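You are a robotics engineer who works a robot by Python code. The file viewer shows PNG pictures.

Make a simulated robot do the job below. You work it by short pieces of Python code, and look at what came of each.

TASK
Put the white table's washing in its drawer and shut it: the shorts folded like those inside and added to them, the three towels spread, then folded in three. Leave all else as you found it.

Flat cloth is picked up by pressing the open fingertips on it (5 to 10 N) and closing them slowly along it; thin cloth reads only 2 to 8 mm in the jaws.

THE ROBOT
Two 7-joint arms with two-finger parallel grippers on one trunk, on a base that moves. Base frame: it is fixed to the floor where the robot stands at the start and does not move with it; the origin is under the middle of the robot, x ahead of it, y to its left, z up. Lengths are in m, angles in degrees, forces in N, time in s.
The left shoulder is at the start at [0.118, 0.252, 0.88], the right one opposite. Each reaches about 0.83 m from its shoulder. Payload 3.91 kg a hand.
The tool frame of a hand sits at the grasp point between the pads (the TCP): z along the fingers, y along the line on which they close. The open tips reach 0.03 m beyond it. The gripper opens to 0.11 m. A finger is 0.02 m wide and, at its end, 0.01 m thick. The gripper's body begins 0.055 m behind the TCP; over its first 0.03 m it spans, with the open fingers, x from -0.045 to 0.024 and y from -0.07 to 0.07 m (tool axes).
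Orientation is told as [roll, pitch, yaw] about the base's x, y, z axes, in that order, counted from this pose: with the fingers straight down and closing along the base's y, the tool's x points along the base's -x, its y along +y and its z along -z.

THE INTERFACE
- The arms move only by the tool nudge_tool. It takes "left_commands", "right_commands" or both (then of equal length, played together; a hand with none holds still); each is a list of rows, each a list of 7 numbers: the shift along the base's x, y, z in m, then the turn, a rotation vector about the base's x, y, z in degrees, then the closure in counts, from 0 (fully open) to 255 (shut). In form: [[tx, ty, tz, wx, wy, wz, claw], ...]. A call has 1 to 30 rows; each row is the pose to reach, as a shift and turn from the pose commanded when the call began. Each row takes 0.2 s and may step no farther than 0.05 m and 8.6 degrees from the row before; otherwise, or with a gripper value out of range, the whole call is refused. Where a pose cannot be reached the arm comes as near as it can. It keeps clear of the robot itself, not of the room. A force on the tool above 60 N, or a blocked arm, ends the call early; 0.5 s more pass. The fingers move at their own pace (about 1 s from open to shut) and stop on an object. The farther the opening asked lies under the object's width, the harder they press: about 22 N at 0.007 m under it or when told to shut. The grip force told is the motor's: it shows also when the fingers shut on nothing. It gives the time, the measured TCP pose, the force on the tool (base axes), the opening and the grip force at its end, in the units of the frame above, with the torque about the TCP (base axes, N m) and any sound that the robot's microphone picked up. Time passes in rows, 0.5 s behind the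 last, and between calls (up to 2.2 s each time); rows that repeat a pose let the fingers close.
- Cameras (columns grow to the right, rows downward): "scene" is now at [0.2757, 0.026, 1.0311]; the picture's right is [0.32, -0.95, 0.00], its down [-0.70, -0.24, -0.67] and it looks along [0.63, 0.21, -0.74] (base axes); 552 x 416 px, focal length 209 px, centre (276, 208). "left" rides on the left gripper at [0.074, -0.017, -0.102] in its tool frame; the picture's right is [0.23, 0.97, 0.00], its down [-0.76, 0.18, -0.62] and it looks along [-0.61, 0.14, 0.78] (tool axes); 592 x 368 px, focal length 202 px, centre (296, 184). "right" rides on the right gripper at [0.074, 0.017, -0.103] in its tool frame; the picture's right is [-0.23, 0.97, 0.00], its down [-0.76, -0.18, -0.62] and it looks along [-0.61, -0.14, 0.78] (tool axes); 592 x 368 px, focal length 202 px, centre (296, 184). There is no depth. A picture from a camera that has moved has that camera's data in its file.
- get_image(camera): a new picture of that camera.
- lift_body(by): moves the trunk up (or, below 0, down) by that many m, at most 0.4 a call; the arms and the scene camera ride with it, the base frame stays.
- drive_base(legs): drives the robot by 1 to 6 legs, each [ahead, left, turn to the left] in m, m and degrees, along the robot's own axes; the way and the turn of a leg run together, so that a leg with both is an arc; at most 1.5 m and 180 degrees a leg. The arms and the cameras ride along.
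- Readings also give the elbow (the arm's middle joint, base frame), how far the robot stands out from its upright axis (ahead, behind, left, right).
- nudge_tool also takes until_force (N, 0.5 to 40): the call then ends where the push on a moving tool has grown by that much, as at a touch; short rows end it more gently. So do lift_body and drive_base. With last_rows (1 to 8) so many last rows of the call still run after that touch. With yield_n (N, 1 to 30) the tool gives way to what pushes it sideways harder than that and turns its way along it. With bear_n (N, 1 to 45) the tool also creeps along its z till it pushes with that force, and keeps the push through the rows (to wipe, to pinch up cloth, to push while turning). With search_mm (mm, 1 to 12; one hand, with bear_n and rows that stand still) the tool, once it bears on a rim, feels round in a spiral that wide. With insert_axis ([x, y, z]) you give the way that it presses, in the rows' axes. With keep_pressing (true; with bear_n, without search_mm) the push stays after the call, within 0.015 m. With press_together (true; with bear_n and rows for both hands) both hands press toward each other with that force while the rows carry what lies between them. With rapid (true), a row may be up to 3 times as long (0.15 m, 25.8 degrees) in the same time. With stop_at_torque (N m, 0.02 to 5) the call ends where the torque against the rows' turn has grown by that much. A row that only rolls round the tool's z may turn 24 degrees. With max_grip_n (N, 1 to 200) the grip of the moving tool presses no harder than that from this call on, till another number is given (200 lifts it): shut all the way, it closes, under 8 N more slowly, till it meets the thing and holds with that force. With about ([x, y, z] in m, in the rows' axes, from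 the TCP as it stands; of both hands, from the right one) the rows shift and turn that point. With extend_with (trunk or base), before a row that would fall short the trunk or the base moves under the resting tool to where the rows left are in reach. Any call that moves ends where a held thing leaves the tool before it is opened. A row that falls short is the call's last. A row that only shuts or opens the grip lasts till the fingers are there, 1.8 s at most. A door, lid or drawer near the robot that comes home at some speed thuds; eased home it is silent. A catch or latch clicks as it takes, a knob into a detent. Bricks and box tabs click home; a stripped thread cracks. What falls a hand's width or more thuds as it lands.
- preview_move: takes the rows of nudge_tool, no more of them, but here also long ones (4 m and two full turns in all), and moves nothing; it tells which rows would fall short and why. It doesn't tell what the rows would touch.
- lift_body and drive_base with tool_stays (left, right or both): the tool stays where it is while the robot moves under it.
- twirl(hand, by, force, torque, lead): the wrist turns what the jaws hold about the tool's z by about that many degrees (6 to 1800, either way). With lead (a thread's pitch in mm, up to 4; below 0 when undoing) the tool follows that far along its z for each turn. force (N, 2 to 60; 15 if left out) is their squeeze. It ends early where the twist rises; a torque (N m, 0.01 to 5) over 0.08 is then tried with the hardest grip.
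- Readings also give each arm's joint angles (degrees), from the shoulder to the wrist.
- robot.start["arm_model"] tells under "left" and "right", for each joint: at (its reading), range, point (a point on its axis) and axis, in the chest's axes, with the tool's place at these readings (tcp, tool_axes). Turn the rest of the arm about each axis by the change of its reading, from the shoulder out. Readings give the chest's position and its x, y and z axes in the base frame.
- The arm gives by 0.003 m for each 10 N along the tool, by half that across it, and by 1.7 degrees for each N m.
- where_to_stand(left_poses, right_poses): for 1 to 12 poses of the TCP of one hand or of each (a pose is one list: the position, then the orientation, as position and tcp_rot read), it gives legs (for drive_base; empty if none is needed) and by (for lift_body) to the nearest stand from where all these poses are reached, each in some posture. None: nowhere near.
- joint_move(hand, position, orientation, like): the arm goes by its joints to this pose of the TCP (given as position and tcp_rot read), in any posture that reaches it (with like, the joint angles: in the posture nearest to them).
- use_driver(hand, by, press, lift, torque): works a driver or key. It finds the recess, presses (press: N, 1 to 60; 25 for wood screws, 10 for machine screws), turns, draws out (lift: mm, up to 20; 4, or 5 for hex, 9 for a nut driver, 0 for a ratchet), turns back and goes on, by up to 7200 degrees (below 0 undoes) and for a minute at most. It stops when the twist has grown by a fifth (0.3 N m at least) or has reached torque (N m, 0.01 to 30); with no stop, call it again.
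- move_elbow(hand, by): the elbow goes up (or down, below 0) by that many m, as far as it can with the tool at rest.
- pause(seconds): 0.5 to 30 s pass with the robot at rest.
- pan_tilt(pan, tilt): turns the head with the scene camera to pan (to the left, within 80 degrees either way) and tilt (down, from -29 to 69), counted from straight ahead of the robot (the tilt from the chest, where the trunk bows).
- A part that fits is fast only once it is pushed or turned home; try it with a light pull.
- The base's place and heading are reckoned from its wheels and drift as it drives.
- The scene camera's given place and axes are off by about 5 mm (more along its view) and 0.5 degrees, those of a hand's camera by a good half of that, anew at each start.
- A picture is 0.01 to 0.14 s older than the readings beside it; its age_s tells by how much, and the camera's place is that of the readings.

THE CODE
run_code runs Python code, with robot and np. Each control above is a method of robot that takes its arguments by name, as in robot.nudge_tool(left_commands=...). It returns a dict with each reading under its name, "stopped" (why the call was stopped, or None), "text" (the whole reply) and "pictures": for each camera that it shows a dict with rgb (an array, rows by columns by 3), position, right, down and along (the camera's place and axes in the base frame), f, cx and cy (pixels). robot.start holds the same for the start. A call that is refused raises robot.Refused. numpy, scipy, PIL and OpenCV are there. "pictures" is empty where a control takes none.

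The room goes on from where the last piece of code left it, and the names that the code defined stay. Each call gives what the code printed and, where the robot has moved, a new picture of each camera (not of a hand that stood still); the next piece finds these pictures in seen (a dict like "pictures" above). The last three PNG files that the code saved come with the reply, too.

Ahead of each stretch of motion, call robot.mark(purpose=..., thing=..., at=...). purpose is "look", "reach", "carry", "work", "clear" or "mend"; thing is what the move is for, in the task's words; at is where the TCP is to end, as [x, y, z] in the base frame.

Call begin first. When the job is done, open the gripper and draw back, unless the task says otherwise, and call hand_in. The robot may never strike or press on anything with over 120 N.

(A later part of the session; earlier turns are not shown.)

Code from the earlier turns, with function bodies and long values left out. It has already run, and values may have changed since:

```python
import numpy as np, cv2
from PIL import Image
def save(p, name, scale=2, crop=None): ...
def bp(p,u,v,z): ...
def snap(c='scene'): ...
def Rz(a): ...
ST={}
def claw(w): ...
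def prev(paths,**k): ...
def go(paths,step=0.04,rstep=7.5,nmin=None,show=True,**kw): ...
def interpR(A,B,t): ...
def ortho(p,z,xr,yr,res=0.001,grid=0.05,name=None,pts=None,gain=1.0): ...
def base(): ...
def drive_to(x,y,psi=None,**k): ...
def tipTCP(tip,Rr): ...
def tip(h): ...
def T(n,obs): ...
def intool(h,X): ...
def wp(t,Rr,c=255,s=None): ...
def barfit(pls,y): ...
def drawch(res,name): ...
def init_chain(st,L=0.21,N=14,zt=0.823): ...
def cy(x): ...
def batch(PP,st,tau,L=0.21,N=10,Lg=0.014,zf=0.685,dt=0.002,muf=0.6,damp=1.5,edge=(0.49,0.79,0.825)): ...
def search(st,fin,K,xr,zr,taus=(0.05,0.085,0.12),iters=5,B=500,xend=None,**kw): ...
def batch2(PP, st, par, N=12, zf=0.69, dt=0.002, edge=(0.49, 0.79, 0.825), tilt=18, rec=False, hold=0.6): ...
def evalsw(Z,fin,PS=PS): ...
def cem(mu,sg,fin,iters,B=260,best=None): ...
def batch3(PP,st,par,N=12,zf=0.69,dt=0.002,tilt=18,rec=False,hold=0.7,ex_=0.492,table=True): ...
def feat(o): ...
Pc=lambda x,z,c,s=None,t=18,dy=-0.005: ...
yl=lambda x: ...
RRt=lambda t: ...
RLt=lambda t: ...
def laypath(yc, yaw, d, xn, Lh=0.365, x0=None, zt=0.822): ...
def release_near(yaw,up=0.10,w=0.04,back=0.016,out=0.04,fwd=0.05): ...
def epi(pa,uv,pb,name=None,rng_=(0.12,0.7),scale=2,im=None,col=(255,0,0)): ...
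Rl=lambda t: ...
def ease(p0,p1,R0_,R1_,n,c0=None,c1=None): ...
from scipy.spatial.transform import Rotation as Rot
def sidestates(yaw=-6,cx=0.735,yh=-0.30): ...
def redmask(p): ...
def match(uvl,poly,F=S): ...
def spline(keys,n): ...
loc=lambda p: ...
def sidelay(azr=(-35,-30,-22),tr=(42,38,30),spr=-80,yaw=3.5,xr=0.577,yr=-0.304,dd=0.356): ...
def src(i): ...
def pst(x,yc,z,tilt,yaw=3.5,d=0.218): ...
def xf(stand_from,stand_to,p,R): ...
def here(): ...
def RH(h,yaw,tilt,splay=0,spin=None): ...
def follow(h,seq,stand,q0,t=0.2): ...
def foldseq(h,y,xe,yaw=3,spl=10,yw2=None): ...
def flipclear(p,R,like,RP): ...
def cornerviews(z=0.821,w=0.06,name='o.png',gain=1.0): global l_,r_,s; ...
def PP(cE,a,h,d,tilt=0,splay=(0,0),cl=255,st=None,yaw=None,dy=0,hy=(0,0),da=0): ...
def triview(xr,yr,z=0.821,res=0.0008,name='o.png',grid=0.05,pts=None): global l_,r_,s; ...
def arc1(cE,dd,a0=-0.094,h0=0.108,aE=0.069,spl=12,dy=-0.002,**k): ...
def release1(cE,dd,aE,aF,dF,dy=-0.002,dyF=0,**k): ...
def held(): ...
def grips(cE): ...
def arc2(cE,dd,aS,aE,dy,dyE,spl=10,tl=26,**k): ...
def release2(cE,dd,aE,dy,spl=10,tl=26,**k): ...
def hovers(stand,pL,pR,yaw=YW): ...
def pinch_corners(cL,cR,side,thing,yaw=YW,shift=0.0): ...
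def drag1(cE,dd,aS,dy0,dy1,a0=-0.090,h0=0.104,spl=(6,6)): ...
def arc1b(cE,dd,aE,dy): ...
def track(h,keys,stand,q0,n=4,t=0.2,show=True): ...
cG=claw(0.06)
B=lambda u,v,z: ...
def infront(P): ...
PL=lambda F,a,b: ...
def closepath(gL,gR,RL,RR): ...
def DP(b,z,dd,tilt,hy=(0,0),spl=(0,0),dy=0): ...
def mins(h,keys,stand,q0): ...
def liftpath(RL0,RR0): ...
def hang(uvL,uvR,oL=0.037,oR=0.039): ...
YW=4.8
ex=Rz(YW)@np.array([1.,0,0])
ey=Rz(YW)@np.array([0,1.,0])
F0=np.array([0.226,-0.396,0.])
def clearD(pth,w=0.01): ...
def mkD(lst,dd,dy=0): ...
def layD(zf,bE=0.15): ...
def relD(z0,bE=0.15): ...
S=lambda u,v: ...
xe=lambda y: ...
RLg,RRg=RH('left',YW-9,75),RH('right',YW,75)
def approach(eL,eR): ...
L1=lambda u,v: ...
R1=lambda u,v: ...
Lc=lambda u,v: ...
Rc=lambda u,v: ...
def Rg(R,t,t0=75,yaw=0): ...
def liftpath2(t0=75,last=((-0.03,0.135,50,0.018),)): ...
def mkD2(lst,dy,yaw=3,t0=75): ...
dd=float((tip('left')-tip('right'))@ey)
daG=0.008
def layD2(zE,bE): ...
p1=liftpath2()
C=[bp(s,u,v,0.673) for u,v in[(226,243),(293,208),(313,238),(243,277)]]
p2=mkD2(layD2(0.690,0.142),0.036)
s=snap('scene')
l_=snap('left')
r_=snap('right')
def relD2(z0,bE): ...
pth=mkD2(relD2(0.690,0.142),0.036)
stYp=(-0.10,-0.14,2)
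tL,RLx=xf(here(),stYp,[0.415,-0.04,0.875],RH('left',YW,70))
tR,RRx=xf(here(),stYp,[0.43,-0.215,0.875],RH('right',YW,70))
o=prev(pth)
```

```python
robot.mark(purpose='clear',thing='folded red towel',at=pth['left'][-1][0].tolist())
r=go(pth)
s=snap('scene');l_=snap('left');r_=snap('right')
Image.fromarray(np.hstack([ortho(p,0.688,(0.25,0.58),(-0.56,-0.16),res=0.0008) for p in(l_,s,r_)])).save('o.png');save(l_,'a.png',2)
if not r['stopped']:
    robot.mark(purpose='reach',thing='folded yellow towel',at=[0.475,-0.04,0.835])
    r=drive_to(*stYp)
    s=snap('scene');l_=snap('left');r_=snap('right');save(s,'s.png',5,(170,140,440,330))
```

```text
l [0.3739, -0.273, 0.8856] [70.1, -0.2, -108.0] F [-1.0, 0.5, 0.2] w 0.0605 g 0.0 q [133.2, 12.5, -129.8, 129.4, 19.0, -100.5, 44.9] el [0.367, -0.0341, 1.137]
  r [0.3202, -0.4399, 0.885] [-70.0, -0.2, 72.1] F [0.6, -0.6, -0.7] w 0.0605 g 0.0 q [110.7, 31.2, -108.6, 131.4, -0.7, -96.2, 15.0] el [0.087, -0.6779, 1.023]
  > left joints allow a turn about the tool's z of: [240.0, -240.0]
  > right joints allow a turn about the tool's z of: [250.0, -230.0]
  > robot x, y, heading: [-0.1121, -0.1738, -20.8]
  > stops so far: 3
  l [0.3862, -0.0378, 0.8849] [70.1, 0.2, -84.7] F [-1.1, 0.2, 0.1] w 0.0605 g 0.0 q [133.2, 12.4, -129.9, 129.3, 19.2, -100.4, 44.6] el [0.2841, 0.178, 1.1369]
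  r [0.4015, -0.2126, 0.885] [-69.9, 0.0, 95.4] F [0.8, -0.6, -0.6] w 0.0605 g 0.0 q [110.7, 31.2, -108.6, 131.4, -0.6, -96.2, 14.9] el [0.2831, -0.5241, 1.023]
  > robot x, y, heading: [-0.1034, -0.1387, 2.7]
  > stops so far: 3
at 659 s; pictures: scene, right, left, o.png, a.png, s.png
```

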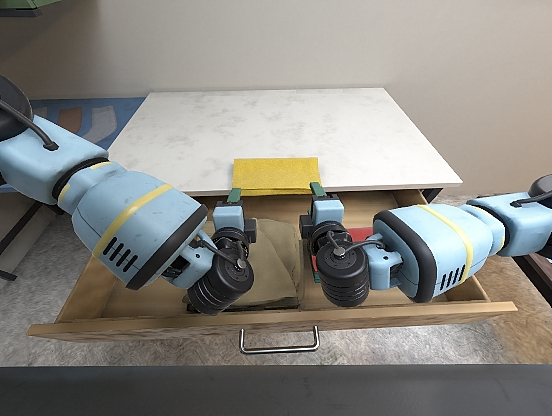

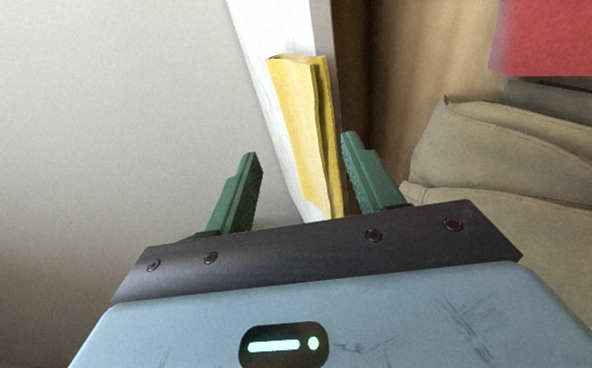

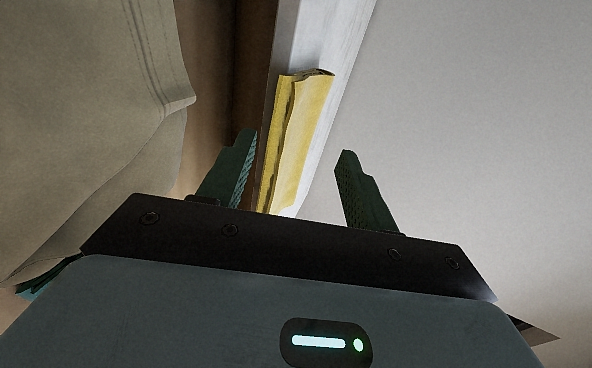

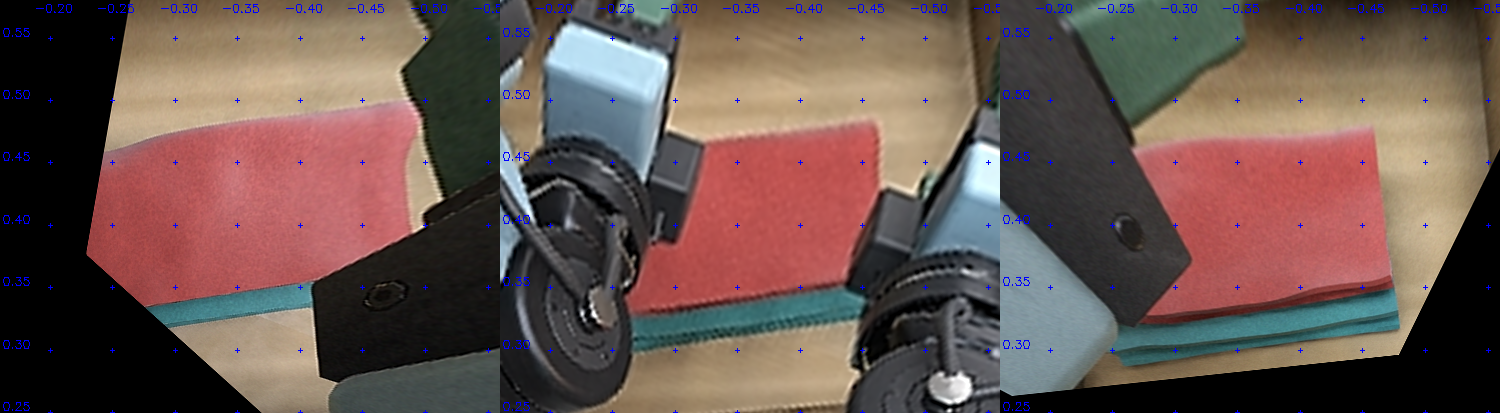

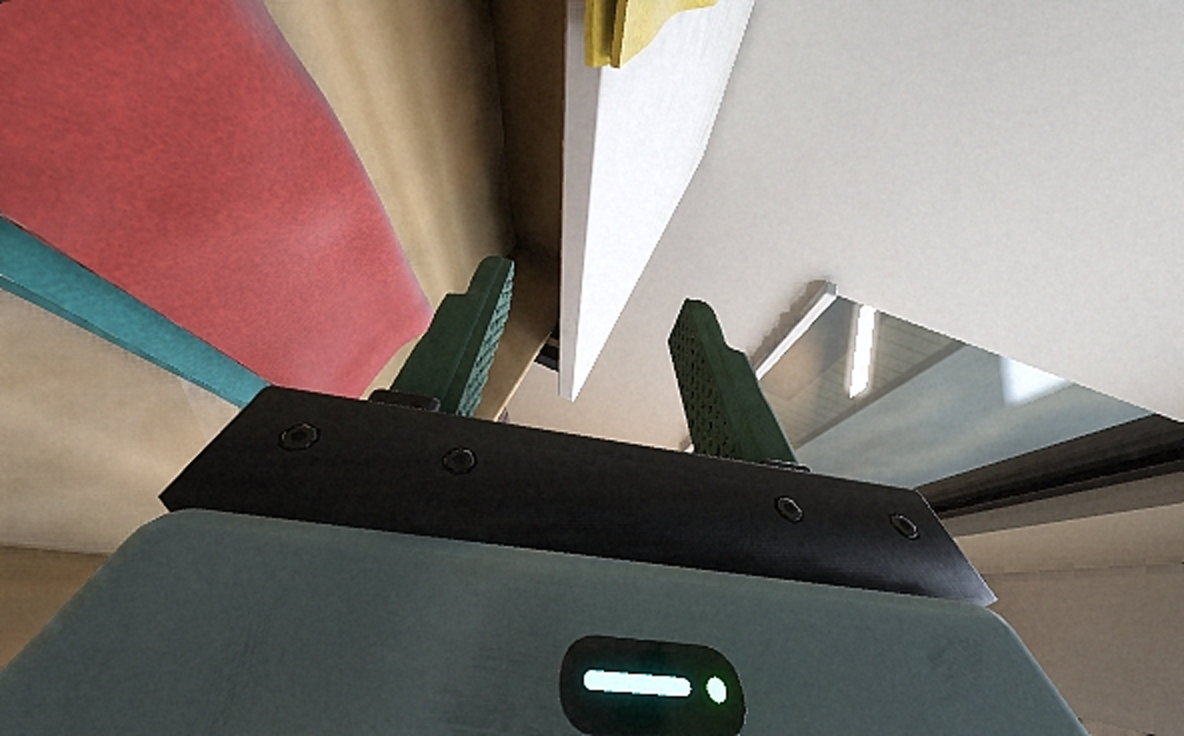

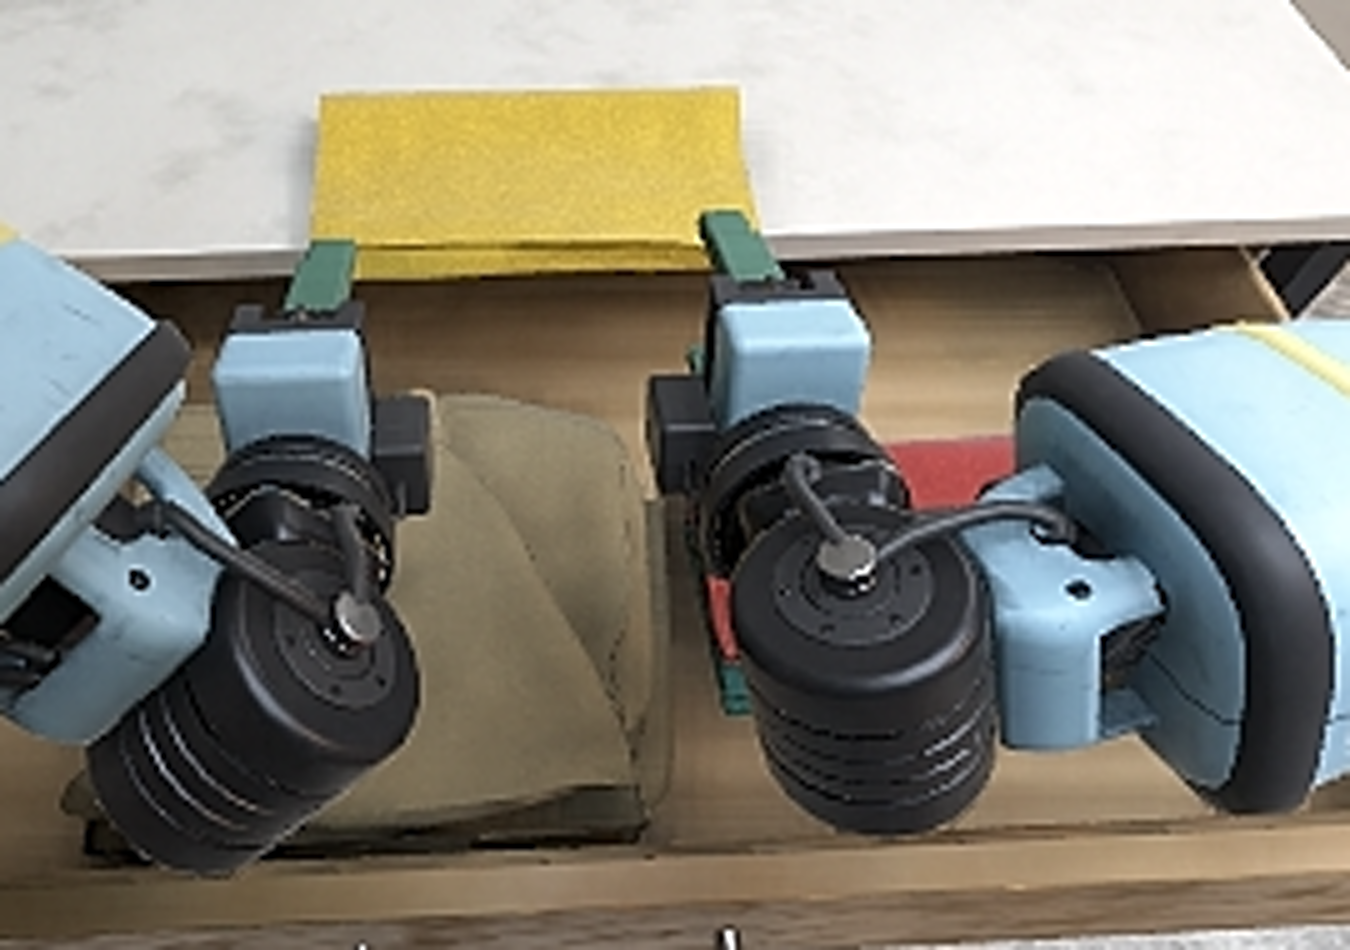

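```python
S=lambda u,v:(s,170+u/5,140+v/5)
e1,e2=bp(*S(100,256),0.819),bp(*S(1200,222),0.819);print(e1,e2,np.degrees(np.arctan2(e2[0]-e1[0],e1[1]-e2[1])))
xe=lambda y:e1[0]+(y-e1[1])*(e2[0]-e1[0])/(e2[1]-e1[1])
print('ends',bp(*S(312,235),0.83),bp(*S(757,225),0.83))
l1,r1=l_,r_;save(l1,'a.png',5,(230,40,380,220));save(r1,'b.png',5,(230,30,380,220))
RLg,RRg=RH('left',YW,75),RH('right',YW,75)
eL=np.array([xe(-0.028)+0.004,-0.028,0.826]);eR=np.array([xe(-0.203)-0.001,-0.203,0.821]);print(eL,eR)
pth=approach(eL,eR);o=prev(pth)
if 'every row is in reach' in o['text']:
    robot.mark(purpose='reach',thing='folded yellow towel',at=tipTCP(eL,RLg).tolist())
    r=go(pth)
s=snap('scene');l_=snap('left');r_=snap('right')
Image.fromarray(np.hstack([cv2.resize(p['rgb'][20:220,220:380],None,fx=5,fy=5,interpolation=cv2.INTER_CUBIC) for p in(l_,r_)])).save('o.png')
```

```text
[0.48747964 0.12380091 0.819     ] [ 0.54137605 -0.49244645  0.819     ] 4.998315783648161
ends [0.49824977 0.00594104 0.83      ] [ 0.5168387  -0.23806321  0.83      ]
[ 0.50475601 -0.028       0.826     ] [ 0.51506134 -0.203       0.821     ]
rows 8
every row is in reach
  l [0.4684, -0.0311, 0.8345] [75.0, 0.3, -85.0] F [-1.4, 0.1, 0.0] w 0.0605 g 0.1 q [118.7, 18.1, -125.1, 110.4, 1.8, -90.3, 33.5] el [0.2801, 0.209, 1.0551]
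  r [0.4787, -0.2062, 0.8289] [-75.1, -0.3, 94.6] F [0.5, 0.0, -0.8] w 0.0605 g 0.1 q [106.3, 27.8, -111.6, 111.5, -10.2, -83.3, 19.9] el [0.2841, -0.506, 0.9971]
  > left joints allow a turn about the tool's z of: [230.0, -230.0]
  > right joints allow a turn about the tool's z of: [240.0, -220.0]
  > robot x, y, heading: [-0.1033, -0.1386, 2.7]
  > stops so far: 3
at 661 s; pictures: scene, right, left, a.png, b.png, o.png
```

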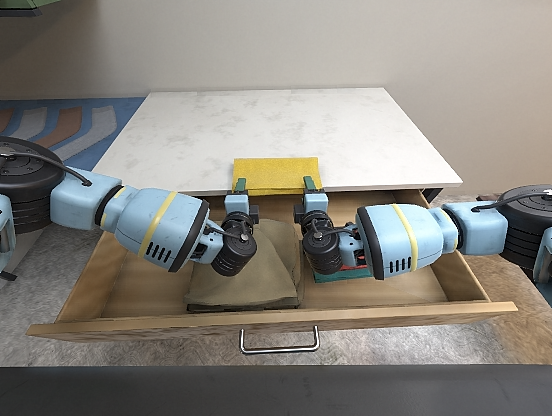

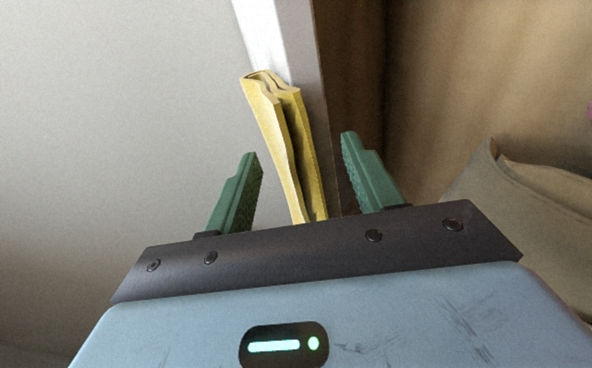

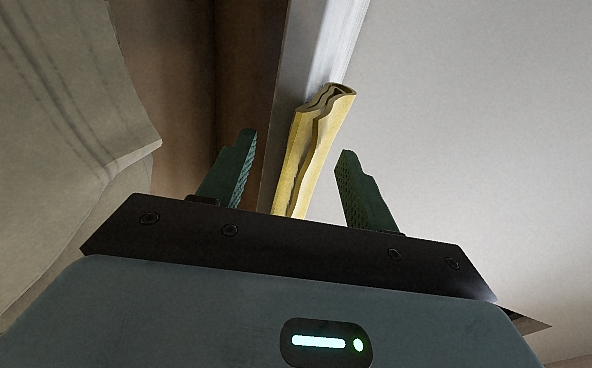

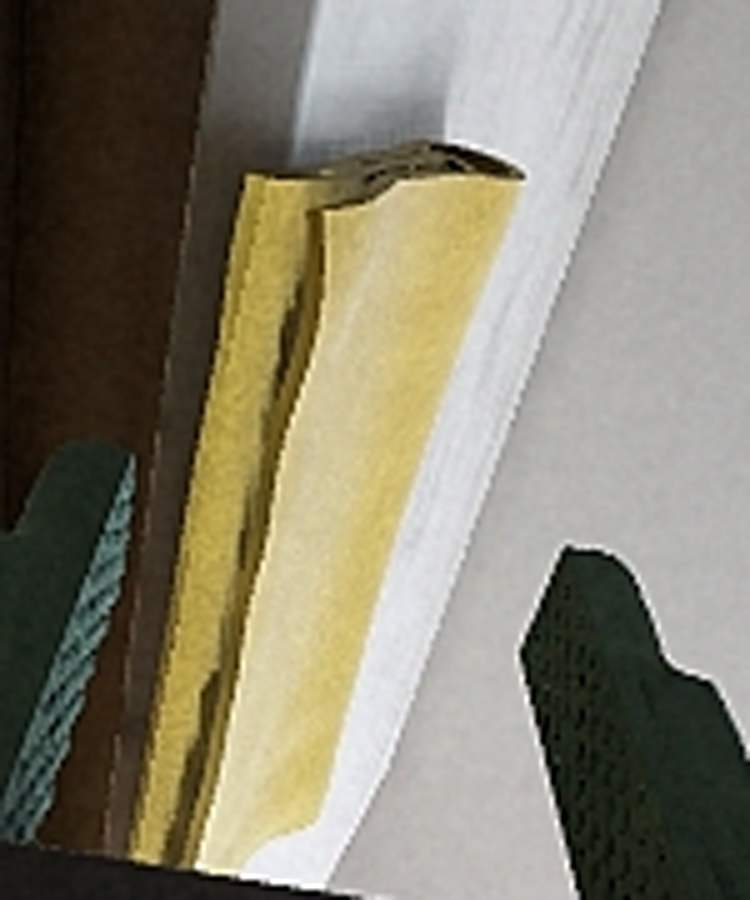

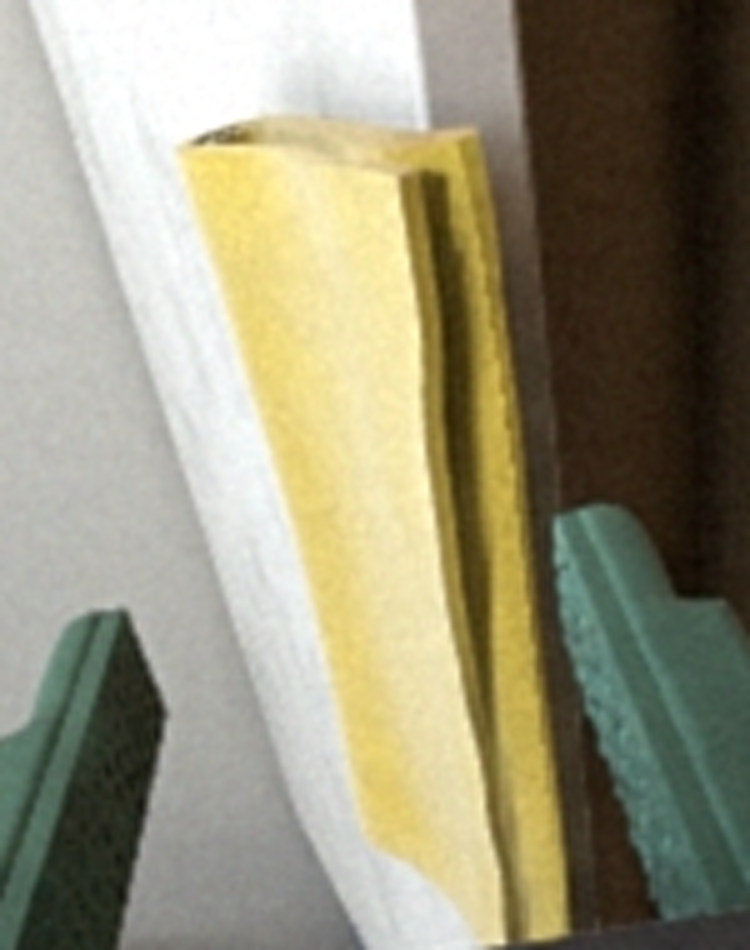

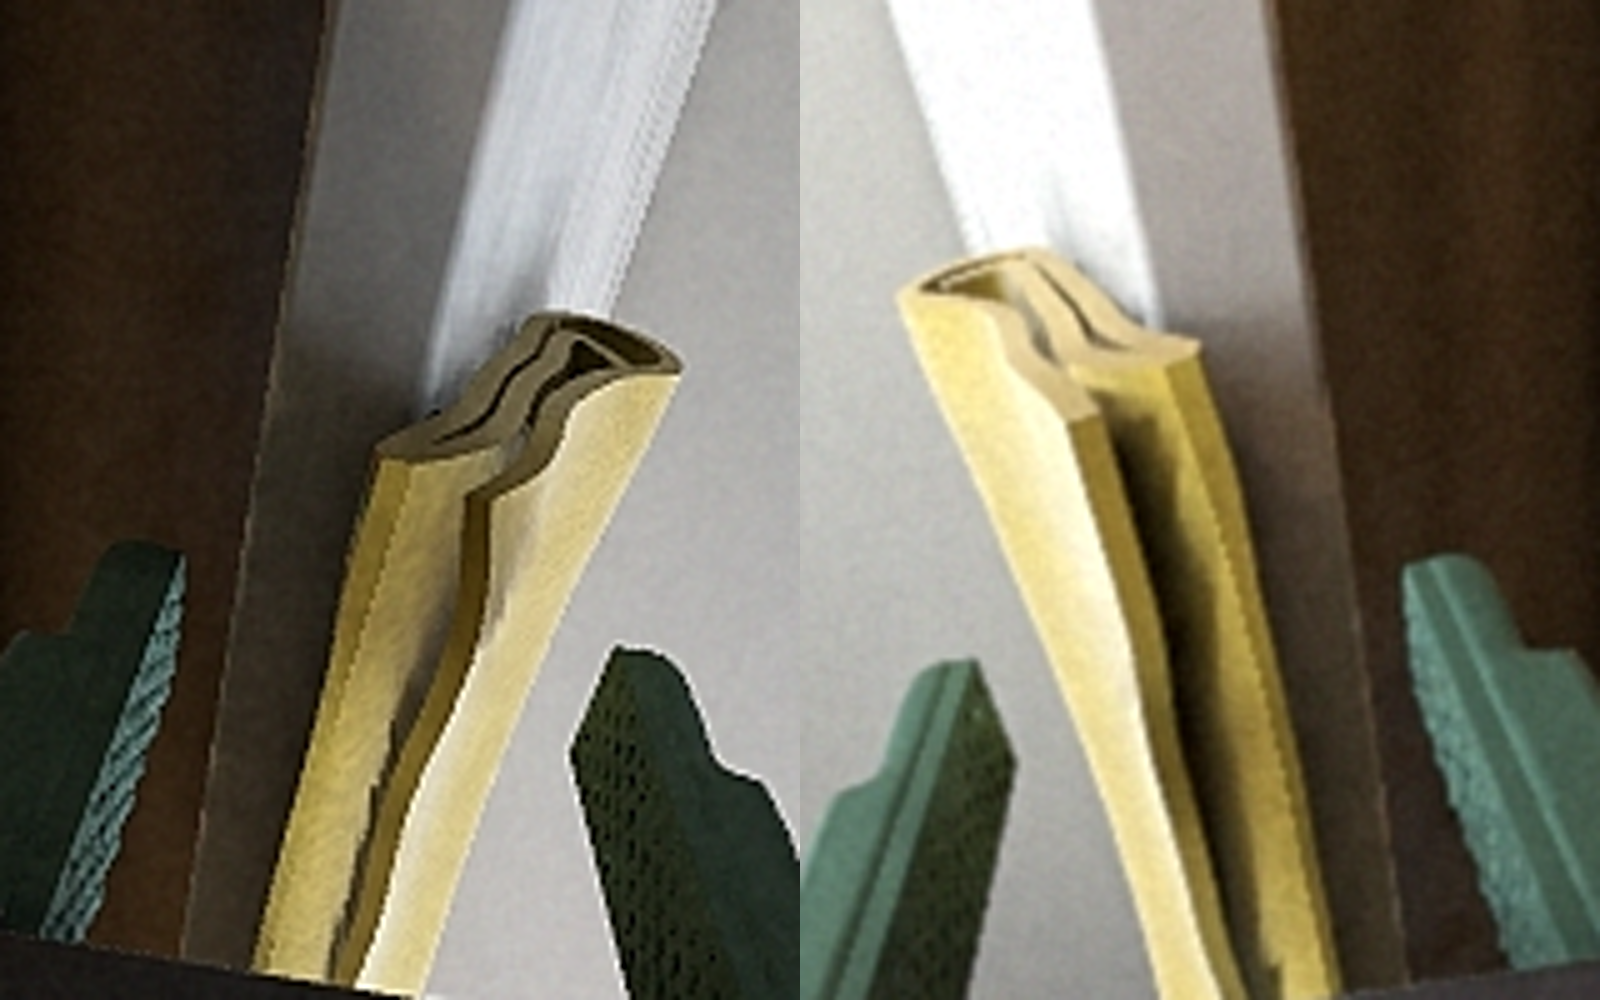

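```python
L1=lambda u,v:(l1,230+u/5,40+v/5);R1=lambda u,v:(r1,230+u/5,30+v/5);Lc=lambda u,v:(l_,220+u/5,20+v/5);Rc=lambda u,v:(r_,220+(u-800)/5,20+v/5)
for nm,h,o_ in[('L crease','left',[L1(255,176),Lc(393,458)]),('L top','left',[L1(317,210),Lc(478,497)]),
             ('R crease','right',[R1(466,135),Rc(1187,355)]),('R top','right',[R1(409,176),Rc(1085,420)])]:
    X=T(nm,o_);print('    tool',intool(h,X))
print('low edge',barfit([PL(L1,(215,10),(105,830)),PL(Lc,(328,10),(185,930))],-0.028),barfit([PL(R1,(516,10),(588,900)),PL(Rc,(1272,10),(1408,960))],-0.203))
print('top edge',barfit([PL(L1,(316,10),(293,160)),PL(Lc,(510,10),(425,400))],0.02),barfit([PL(R1,(417,10),(430,120)),PL(Rc,(1088,10),(1160,315))],-0.26))
print(tip('left'),tip('right'))
```

```text
L crease [0.4875 0.0025 0.8223] [[-0.3, 0.3], [0.5, -0.5]]
    tool [ 0.0318 -0.0062  0.0244]
L top [ 0.4968 -0.0009  0.8333] [[-0.4, 0.4], [0.6, -0.6]]
    tool [0.0276 0.0067 0.0302]
R crease [ 0.4994 -0.2488  0.8122] [[-0.1, -0.3], [0.3, 0.4]]
    tool [0.0442 0.0115 0.0209]
R top [ 0.4958 -0.2465  0.8258] [[-0.3, -0.6], [0.5, 0.8]]
    tool [ 0.0416 -0.0007  0.0141]
low edge (array([0.5231, 0.7945]), array([ 0., -0.])) (array([0.5175, 0.7891]), array([0., 0.]))
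top edge (array([0.513 , 0.8196]), array([0., 0.])) (array([0.5168, 0.8111]), array([-0.,  0.]))
[ 0.49726396 -0.02853392  0.82673554] [ 0.50759466 -0.20383467  0.82118612]
at 661 s; pictures: none, as the robot has not moved
```

```python
gL=np.array([0.5135,-0.029,0.829]);gR=np.array([0.5115,-0.206,0.820])
r=go(closepath(gL,gR,RLg,RRg))
s=snap('scene');l_=snap('left');r_=snap('right')
Image.fromarray(np.hstack([cv2.resize(p['rgb'][20:220,220:380],None,fx=5,fy=5,interpolation=cv2.INTER_CUBIC) for p in(l_,r_)])).save('o.png')
```

```text
l [0.4822, -0.0317, 0.8369] [74.6, -0.4, -85.2] F [-5.9, 0.1, -0.7] w 0.009 g 9.7 q [118.7, 18.3, -124.2, 108.0, 2.2, -87.2, 33.0] el [0.2789, 0.2102, 1.0571]
  r [0.4821, -0.2079, 0.8276] [-75.2, 0.2, 95.1] F [0.9, -0.1, 0.5] w 0.0078 g 12.1 q [106.8, 27.8, -112.5, 110.7, -10.3, -82.3, 20.3] el [0.2841, -0.5061, 1.0]
  > left joints allow a turn about the tool's z of: [230.0, -230.0]
  > right joints allow a turn about the tool's z of: [240.0, -220.0]
  > robot x, y, heading: [-0.1033, -0.1386, 2.7]
  > stops so far: 3
at 668 s; pictures: scene, right, left, o.png
```

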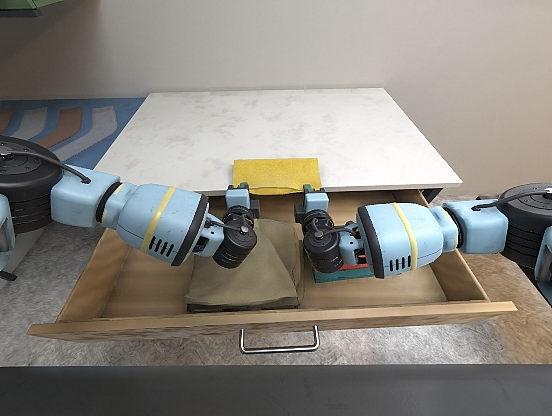

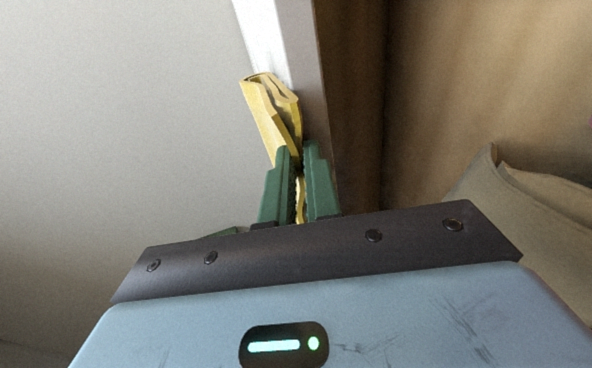

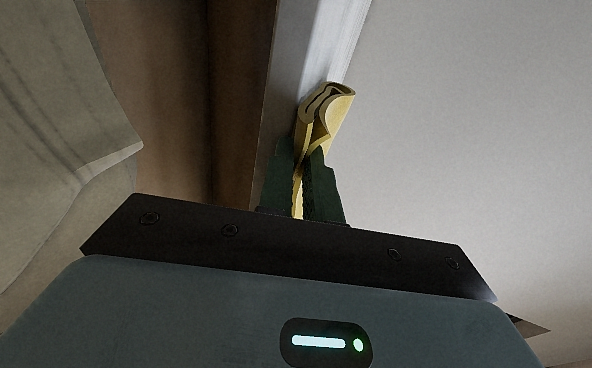

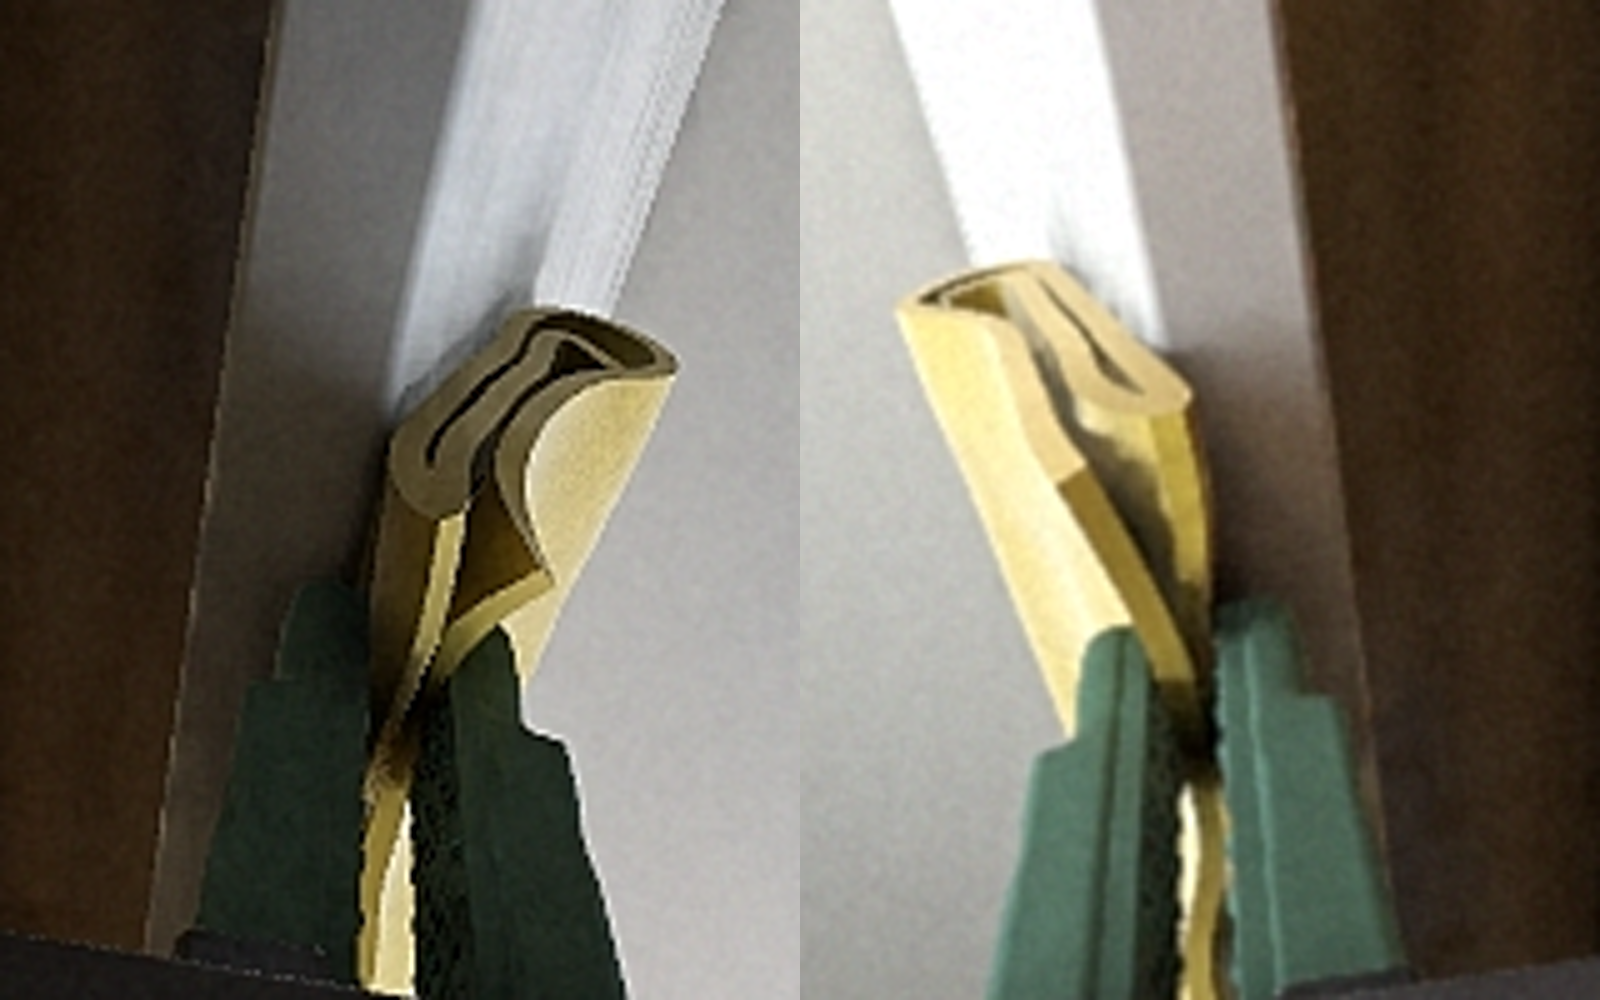

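```python
p1=liftpath2(last=((-0.03,0.135,50,0.018),(-0.075,0.125,50,0.016)))
for h in p1:
    w=p1[h][0];p1[h][0]=(w[0]-0.005*ex,*w[1:])
o=prev(p1)
if 'every row is in reach' in o['text']:
    robot.mark(purpose='carry',thing='folded yellow towel, into the drawer',at=[0.35,-0.26,0.73])
    r=go(p1)
    if not r['stopped'] and min(ST['left_gripper_width'],ST['right_gripper_width'])>0.006:
        r=drive_to(-0.112,-0.17,-20)
s=snap('scene');l_=snap('left');r_=snap('right');save(l_,'l.png',4,(130,0,400,220));save(r_,'r.png',4,(200,0,470,220));save(s,'s.png',2)
```

```text
rows 20
every row is in reach
  l [0.415, -0.0373, 0.9699] [50.4, -0.1, -85.6] F [-1.0, -0.4, -0.4] w 0.0086 g 9.5 q [139.7, 25.9, -107.9, 125.1, 48.8, -84.3, 17.7] el [0.2529, 0.248, 1.177]
  r [0.4132, -0.2136, 0.9702] [-49.7, 0.3, 94.9] F [0.1, 0.1, -0.9] w 0.0074 g 11.0 q [128.2, 33.1, -95.9, 129.3, 44.1, -89.3, 6.0] el [0.2828, -0.532, 1.1198]
  > left joints allow a turn about the tool's z of: [210.0, -200.0]
  > right joints allow a turn about the tool's z of: [250.0, -210.0]
  > robot x, y, heading: [-0.1034, -0.1386, 2.7]
  > stops so far: 3
  l [0.4066, -0.2764, 0.9703] [50.3, -0.1, -108.2] F [-1.2, 0.0, -0.1] w 0.0086 g 9.6 q [139.7, 25.9, -107.8, 125.0, 48.9, -84.3, 17.6] el [0.367, 0.0488, 1.1769]
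  r [0.337, -0.4383, 0.9705] [-49.6, 0.3, 71.9] F [0.1, 0.1, -0.8] w 0.0074 g 10.4 q [128.2, 33.0, -95.9, 129.1, 44.2, -89.5, 6.1] el [0.0941, -0.6812, 1.12]
  > robot x, y, heading: [-0.1083, -0.1761, -20.2]
  > stops so far: 3
at 675 s; pictures: scene, right, left, l.png, r.png, s.png
```

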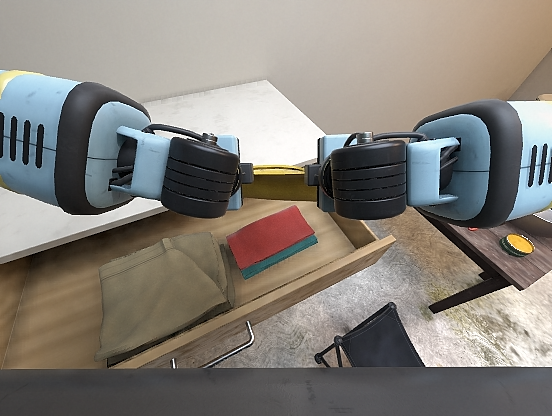

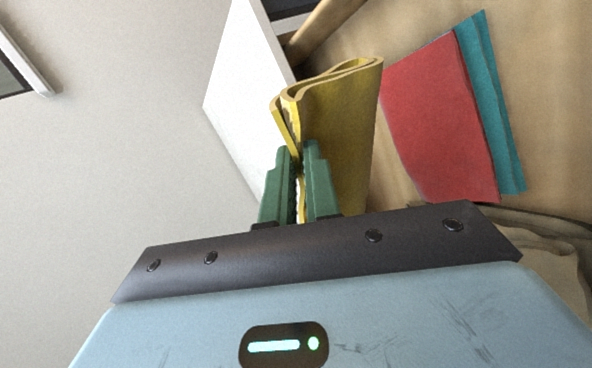

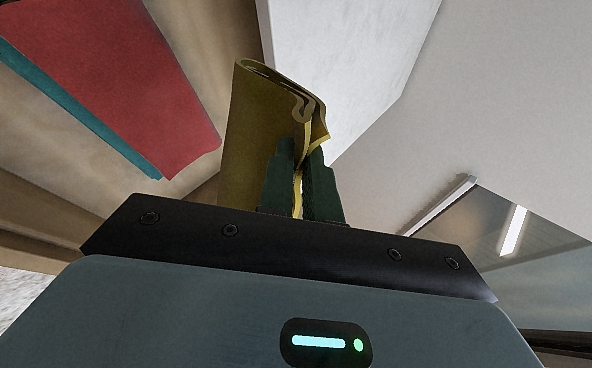

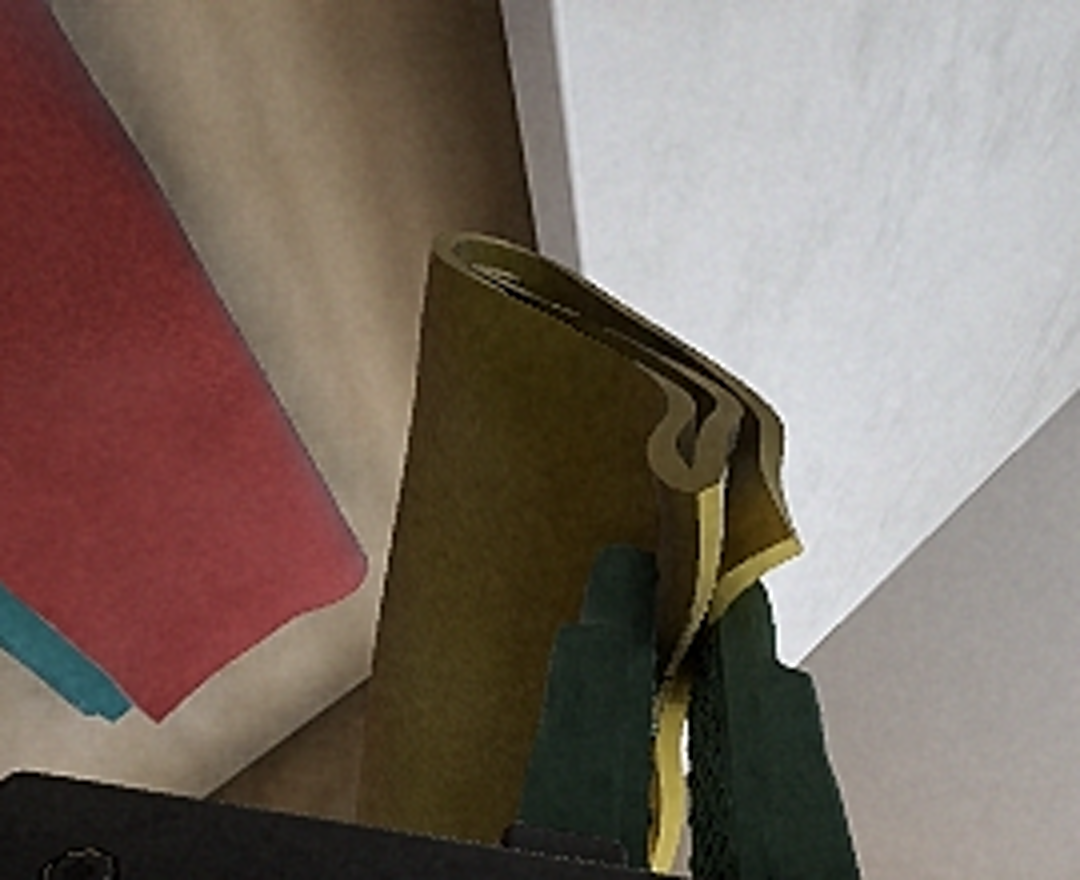

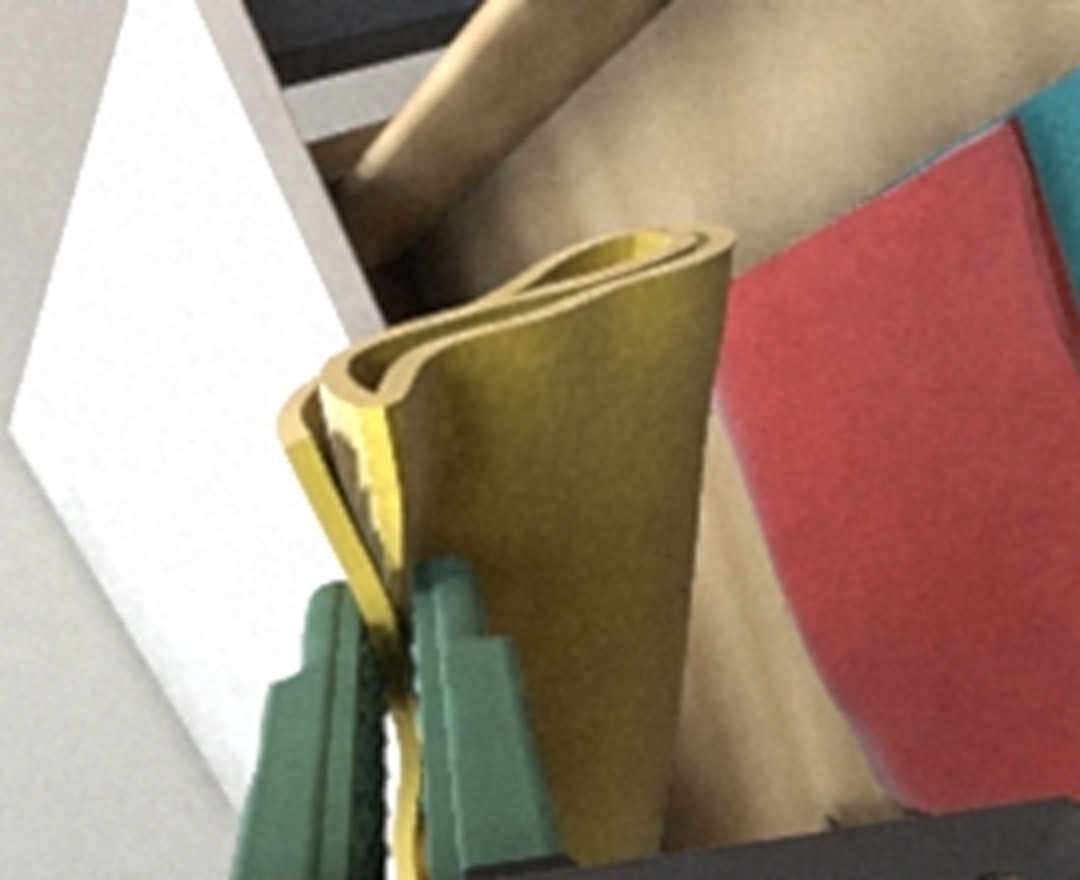

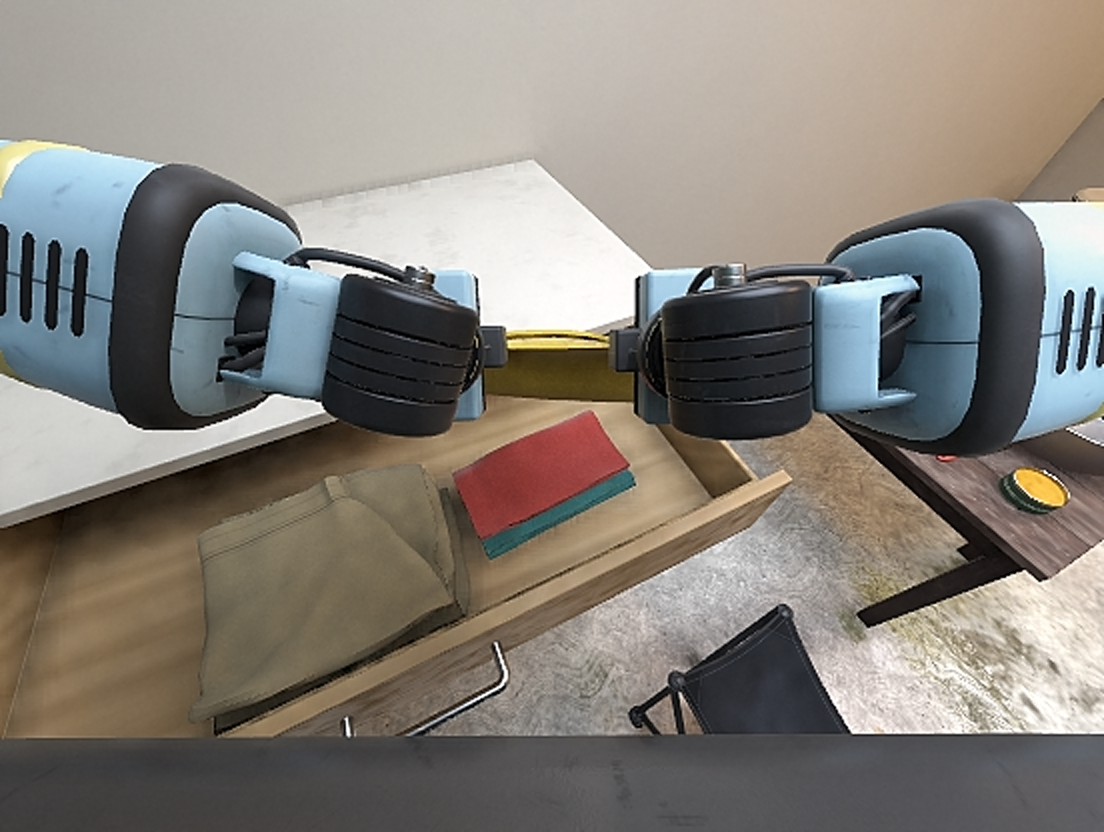

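```python
print('front',[((B(*q,0.785)-F0)@ex).round(3) for q in((305,694),(500,600),(750,481))])
C=[B(u,v,0.688) for u,v in[(452,473),(591,409),(630,465),(479,540)]];print([((c-F0)@ex).round(3) for c in C],[((c-F0)@ey).round(3) for c in C])
T('red near right',[(s,630/2,465/2),(l_,130+160/4,722/4),(r_,200+1012/4,118/4)])
v=tip('left')-tip('right');print(np.linalg.norm(v))
dd=0.1765;daG=0.006
RLg,RRg=RH('left',YW-5,75),RH('right',YW,75)
p2=mkD2(layD2(0.705,0.138),0.038);clearD(p2);o=prev(p2)
track('left',[(w[0]+0.03*w[1][:,2],w[1]) for w in p2['left'][::2]],here(),ST['left_joint angles'])
```

```text
front [np.float64(0.001), np.float64(0.002), np.float64(0.002)]
[np.float64(0.232), np.float64(0.254), np.float64(0.129), np.float64(0.114)] [np.float64(0.165), np.float64(-0.087), np.float64(-0.089), np.float64(0.162)]
red near right [ 0.3597 -0.4735  0.6939] [[0.6, -0.3], [-5.9, 0.3], [-9.0, 2.8]]
0.17627581855549532
front, table, right wall, shorts
   0.148 0.105 0.167 0.196
   0.104 0.07 0.115 0.139
   0.096 0.036 0.081 0.109
   0.094 0.028 0.068 0.096
   0.082 0.039 0.061 0.085
   0.063 0.065 0.055 0.072
   0.046 0.091 0.048 0.058
   0.032 0.1 0.042 0.054
   0.026 0.103 0.039 0.053
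rows 25
every row is in reach
    [ 0.441 -0.251  0.817] [ 126   17 -120  117   39  -95   44] e0.0000 m20 el [ 0.38 -0.01  1.1 ]
    [ 0.437 -0.252  0.788] [ 123   18 -120  115   38  -93   43] e0.0000 m22 el [ 0.38 -0.01  1.08]
    [ 0.384 -0.256  0.741] [ 117   19 -116  116   45  -87   42] e0.0000 m28 el [0.38 0.   1.05]
    [ 0.351 -0.259  0.705] [ 112   21 -113  114   49  -81   40] e0.0000 m30 el [0.38 0.01 1.02]
at 675 s; pictures: scene
```

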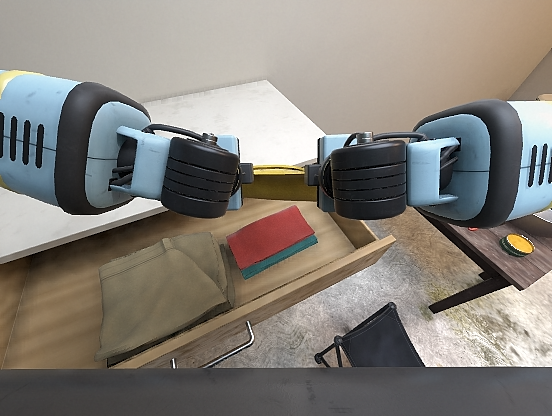

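```python
p2=mkD2(layD2(0.706,0.139),0.042);o=prev(p2)
if 'every row is in reach' in o['text']:
    robot.mark(purpose='carry',thing='folded yellow towel, into the drawer',at=p2['left'][-1][0].tolist())
    r=go(p2)
s=snap('scene');l_=snap('left');r_=snap('right');save(l_,'l.png',4,(200,40,470,240));save(r_,'r.png',4,(130,40,400,240));save(s,'s.png',4,(190,170,400,330))
```

```text
rows 25
every row is in reach
  l [0.3402, -0.2545, 0.734] [23.4, -3.8, -84.9] F [0.3, -2.5, 0.7] w 0.0086 g 9.2 q [112.9, 19.8, -114.6, 113.1, 49.7, -79.7, 40.5] el [0.3741, 0.0122, 1.03]
  r [0.3587, -0.4307, 0.7334] [-23.1, -0.1, 98.0] F [0.0, 2.3, 0.2] w 0.0074 g 10.2 q [112.5, 28.4, -110.9, 102.1, 55.3, -54.0, -29.8] el [0.1089, -0.663, 1.031]
  > left joints allow a turn about the tool's z of: [230.0, -210.0]
  > right joints allow a turn about the tool's z of: [270.0, -170.0]
  > robot x, y, heading: [-0.1083, -0.1762, -20.2]
  > stops so far: 3
at 680 s; pictures: scene, right, left, l.png, r.png, s.png
```

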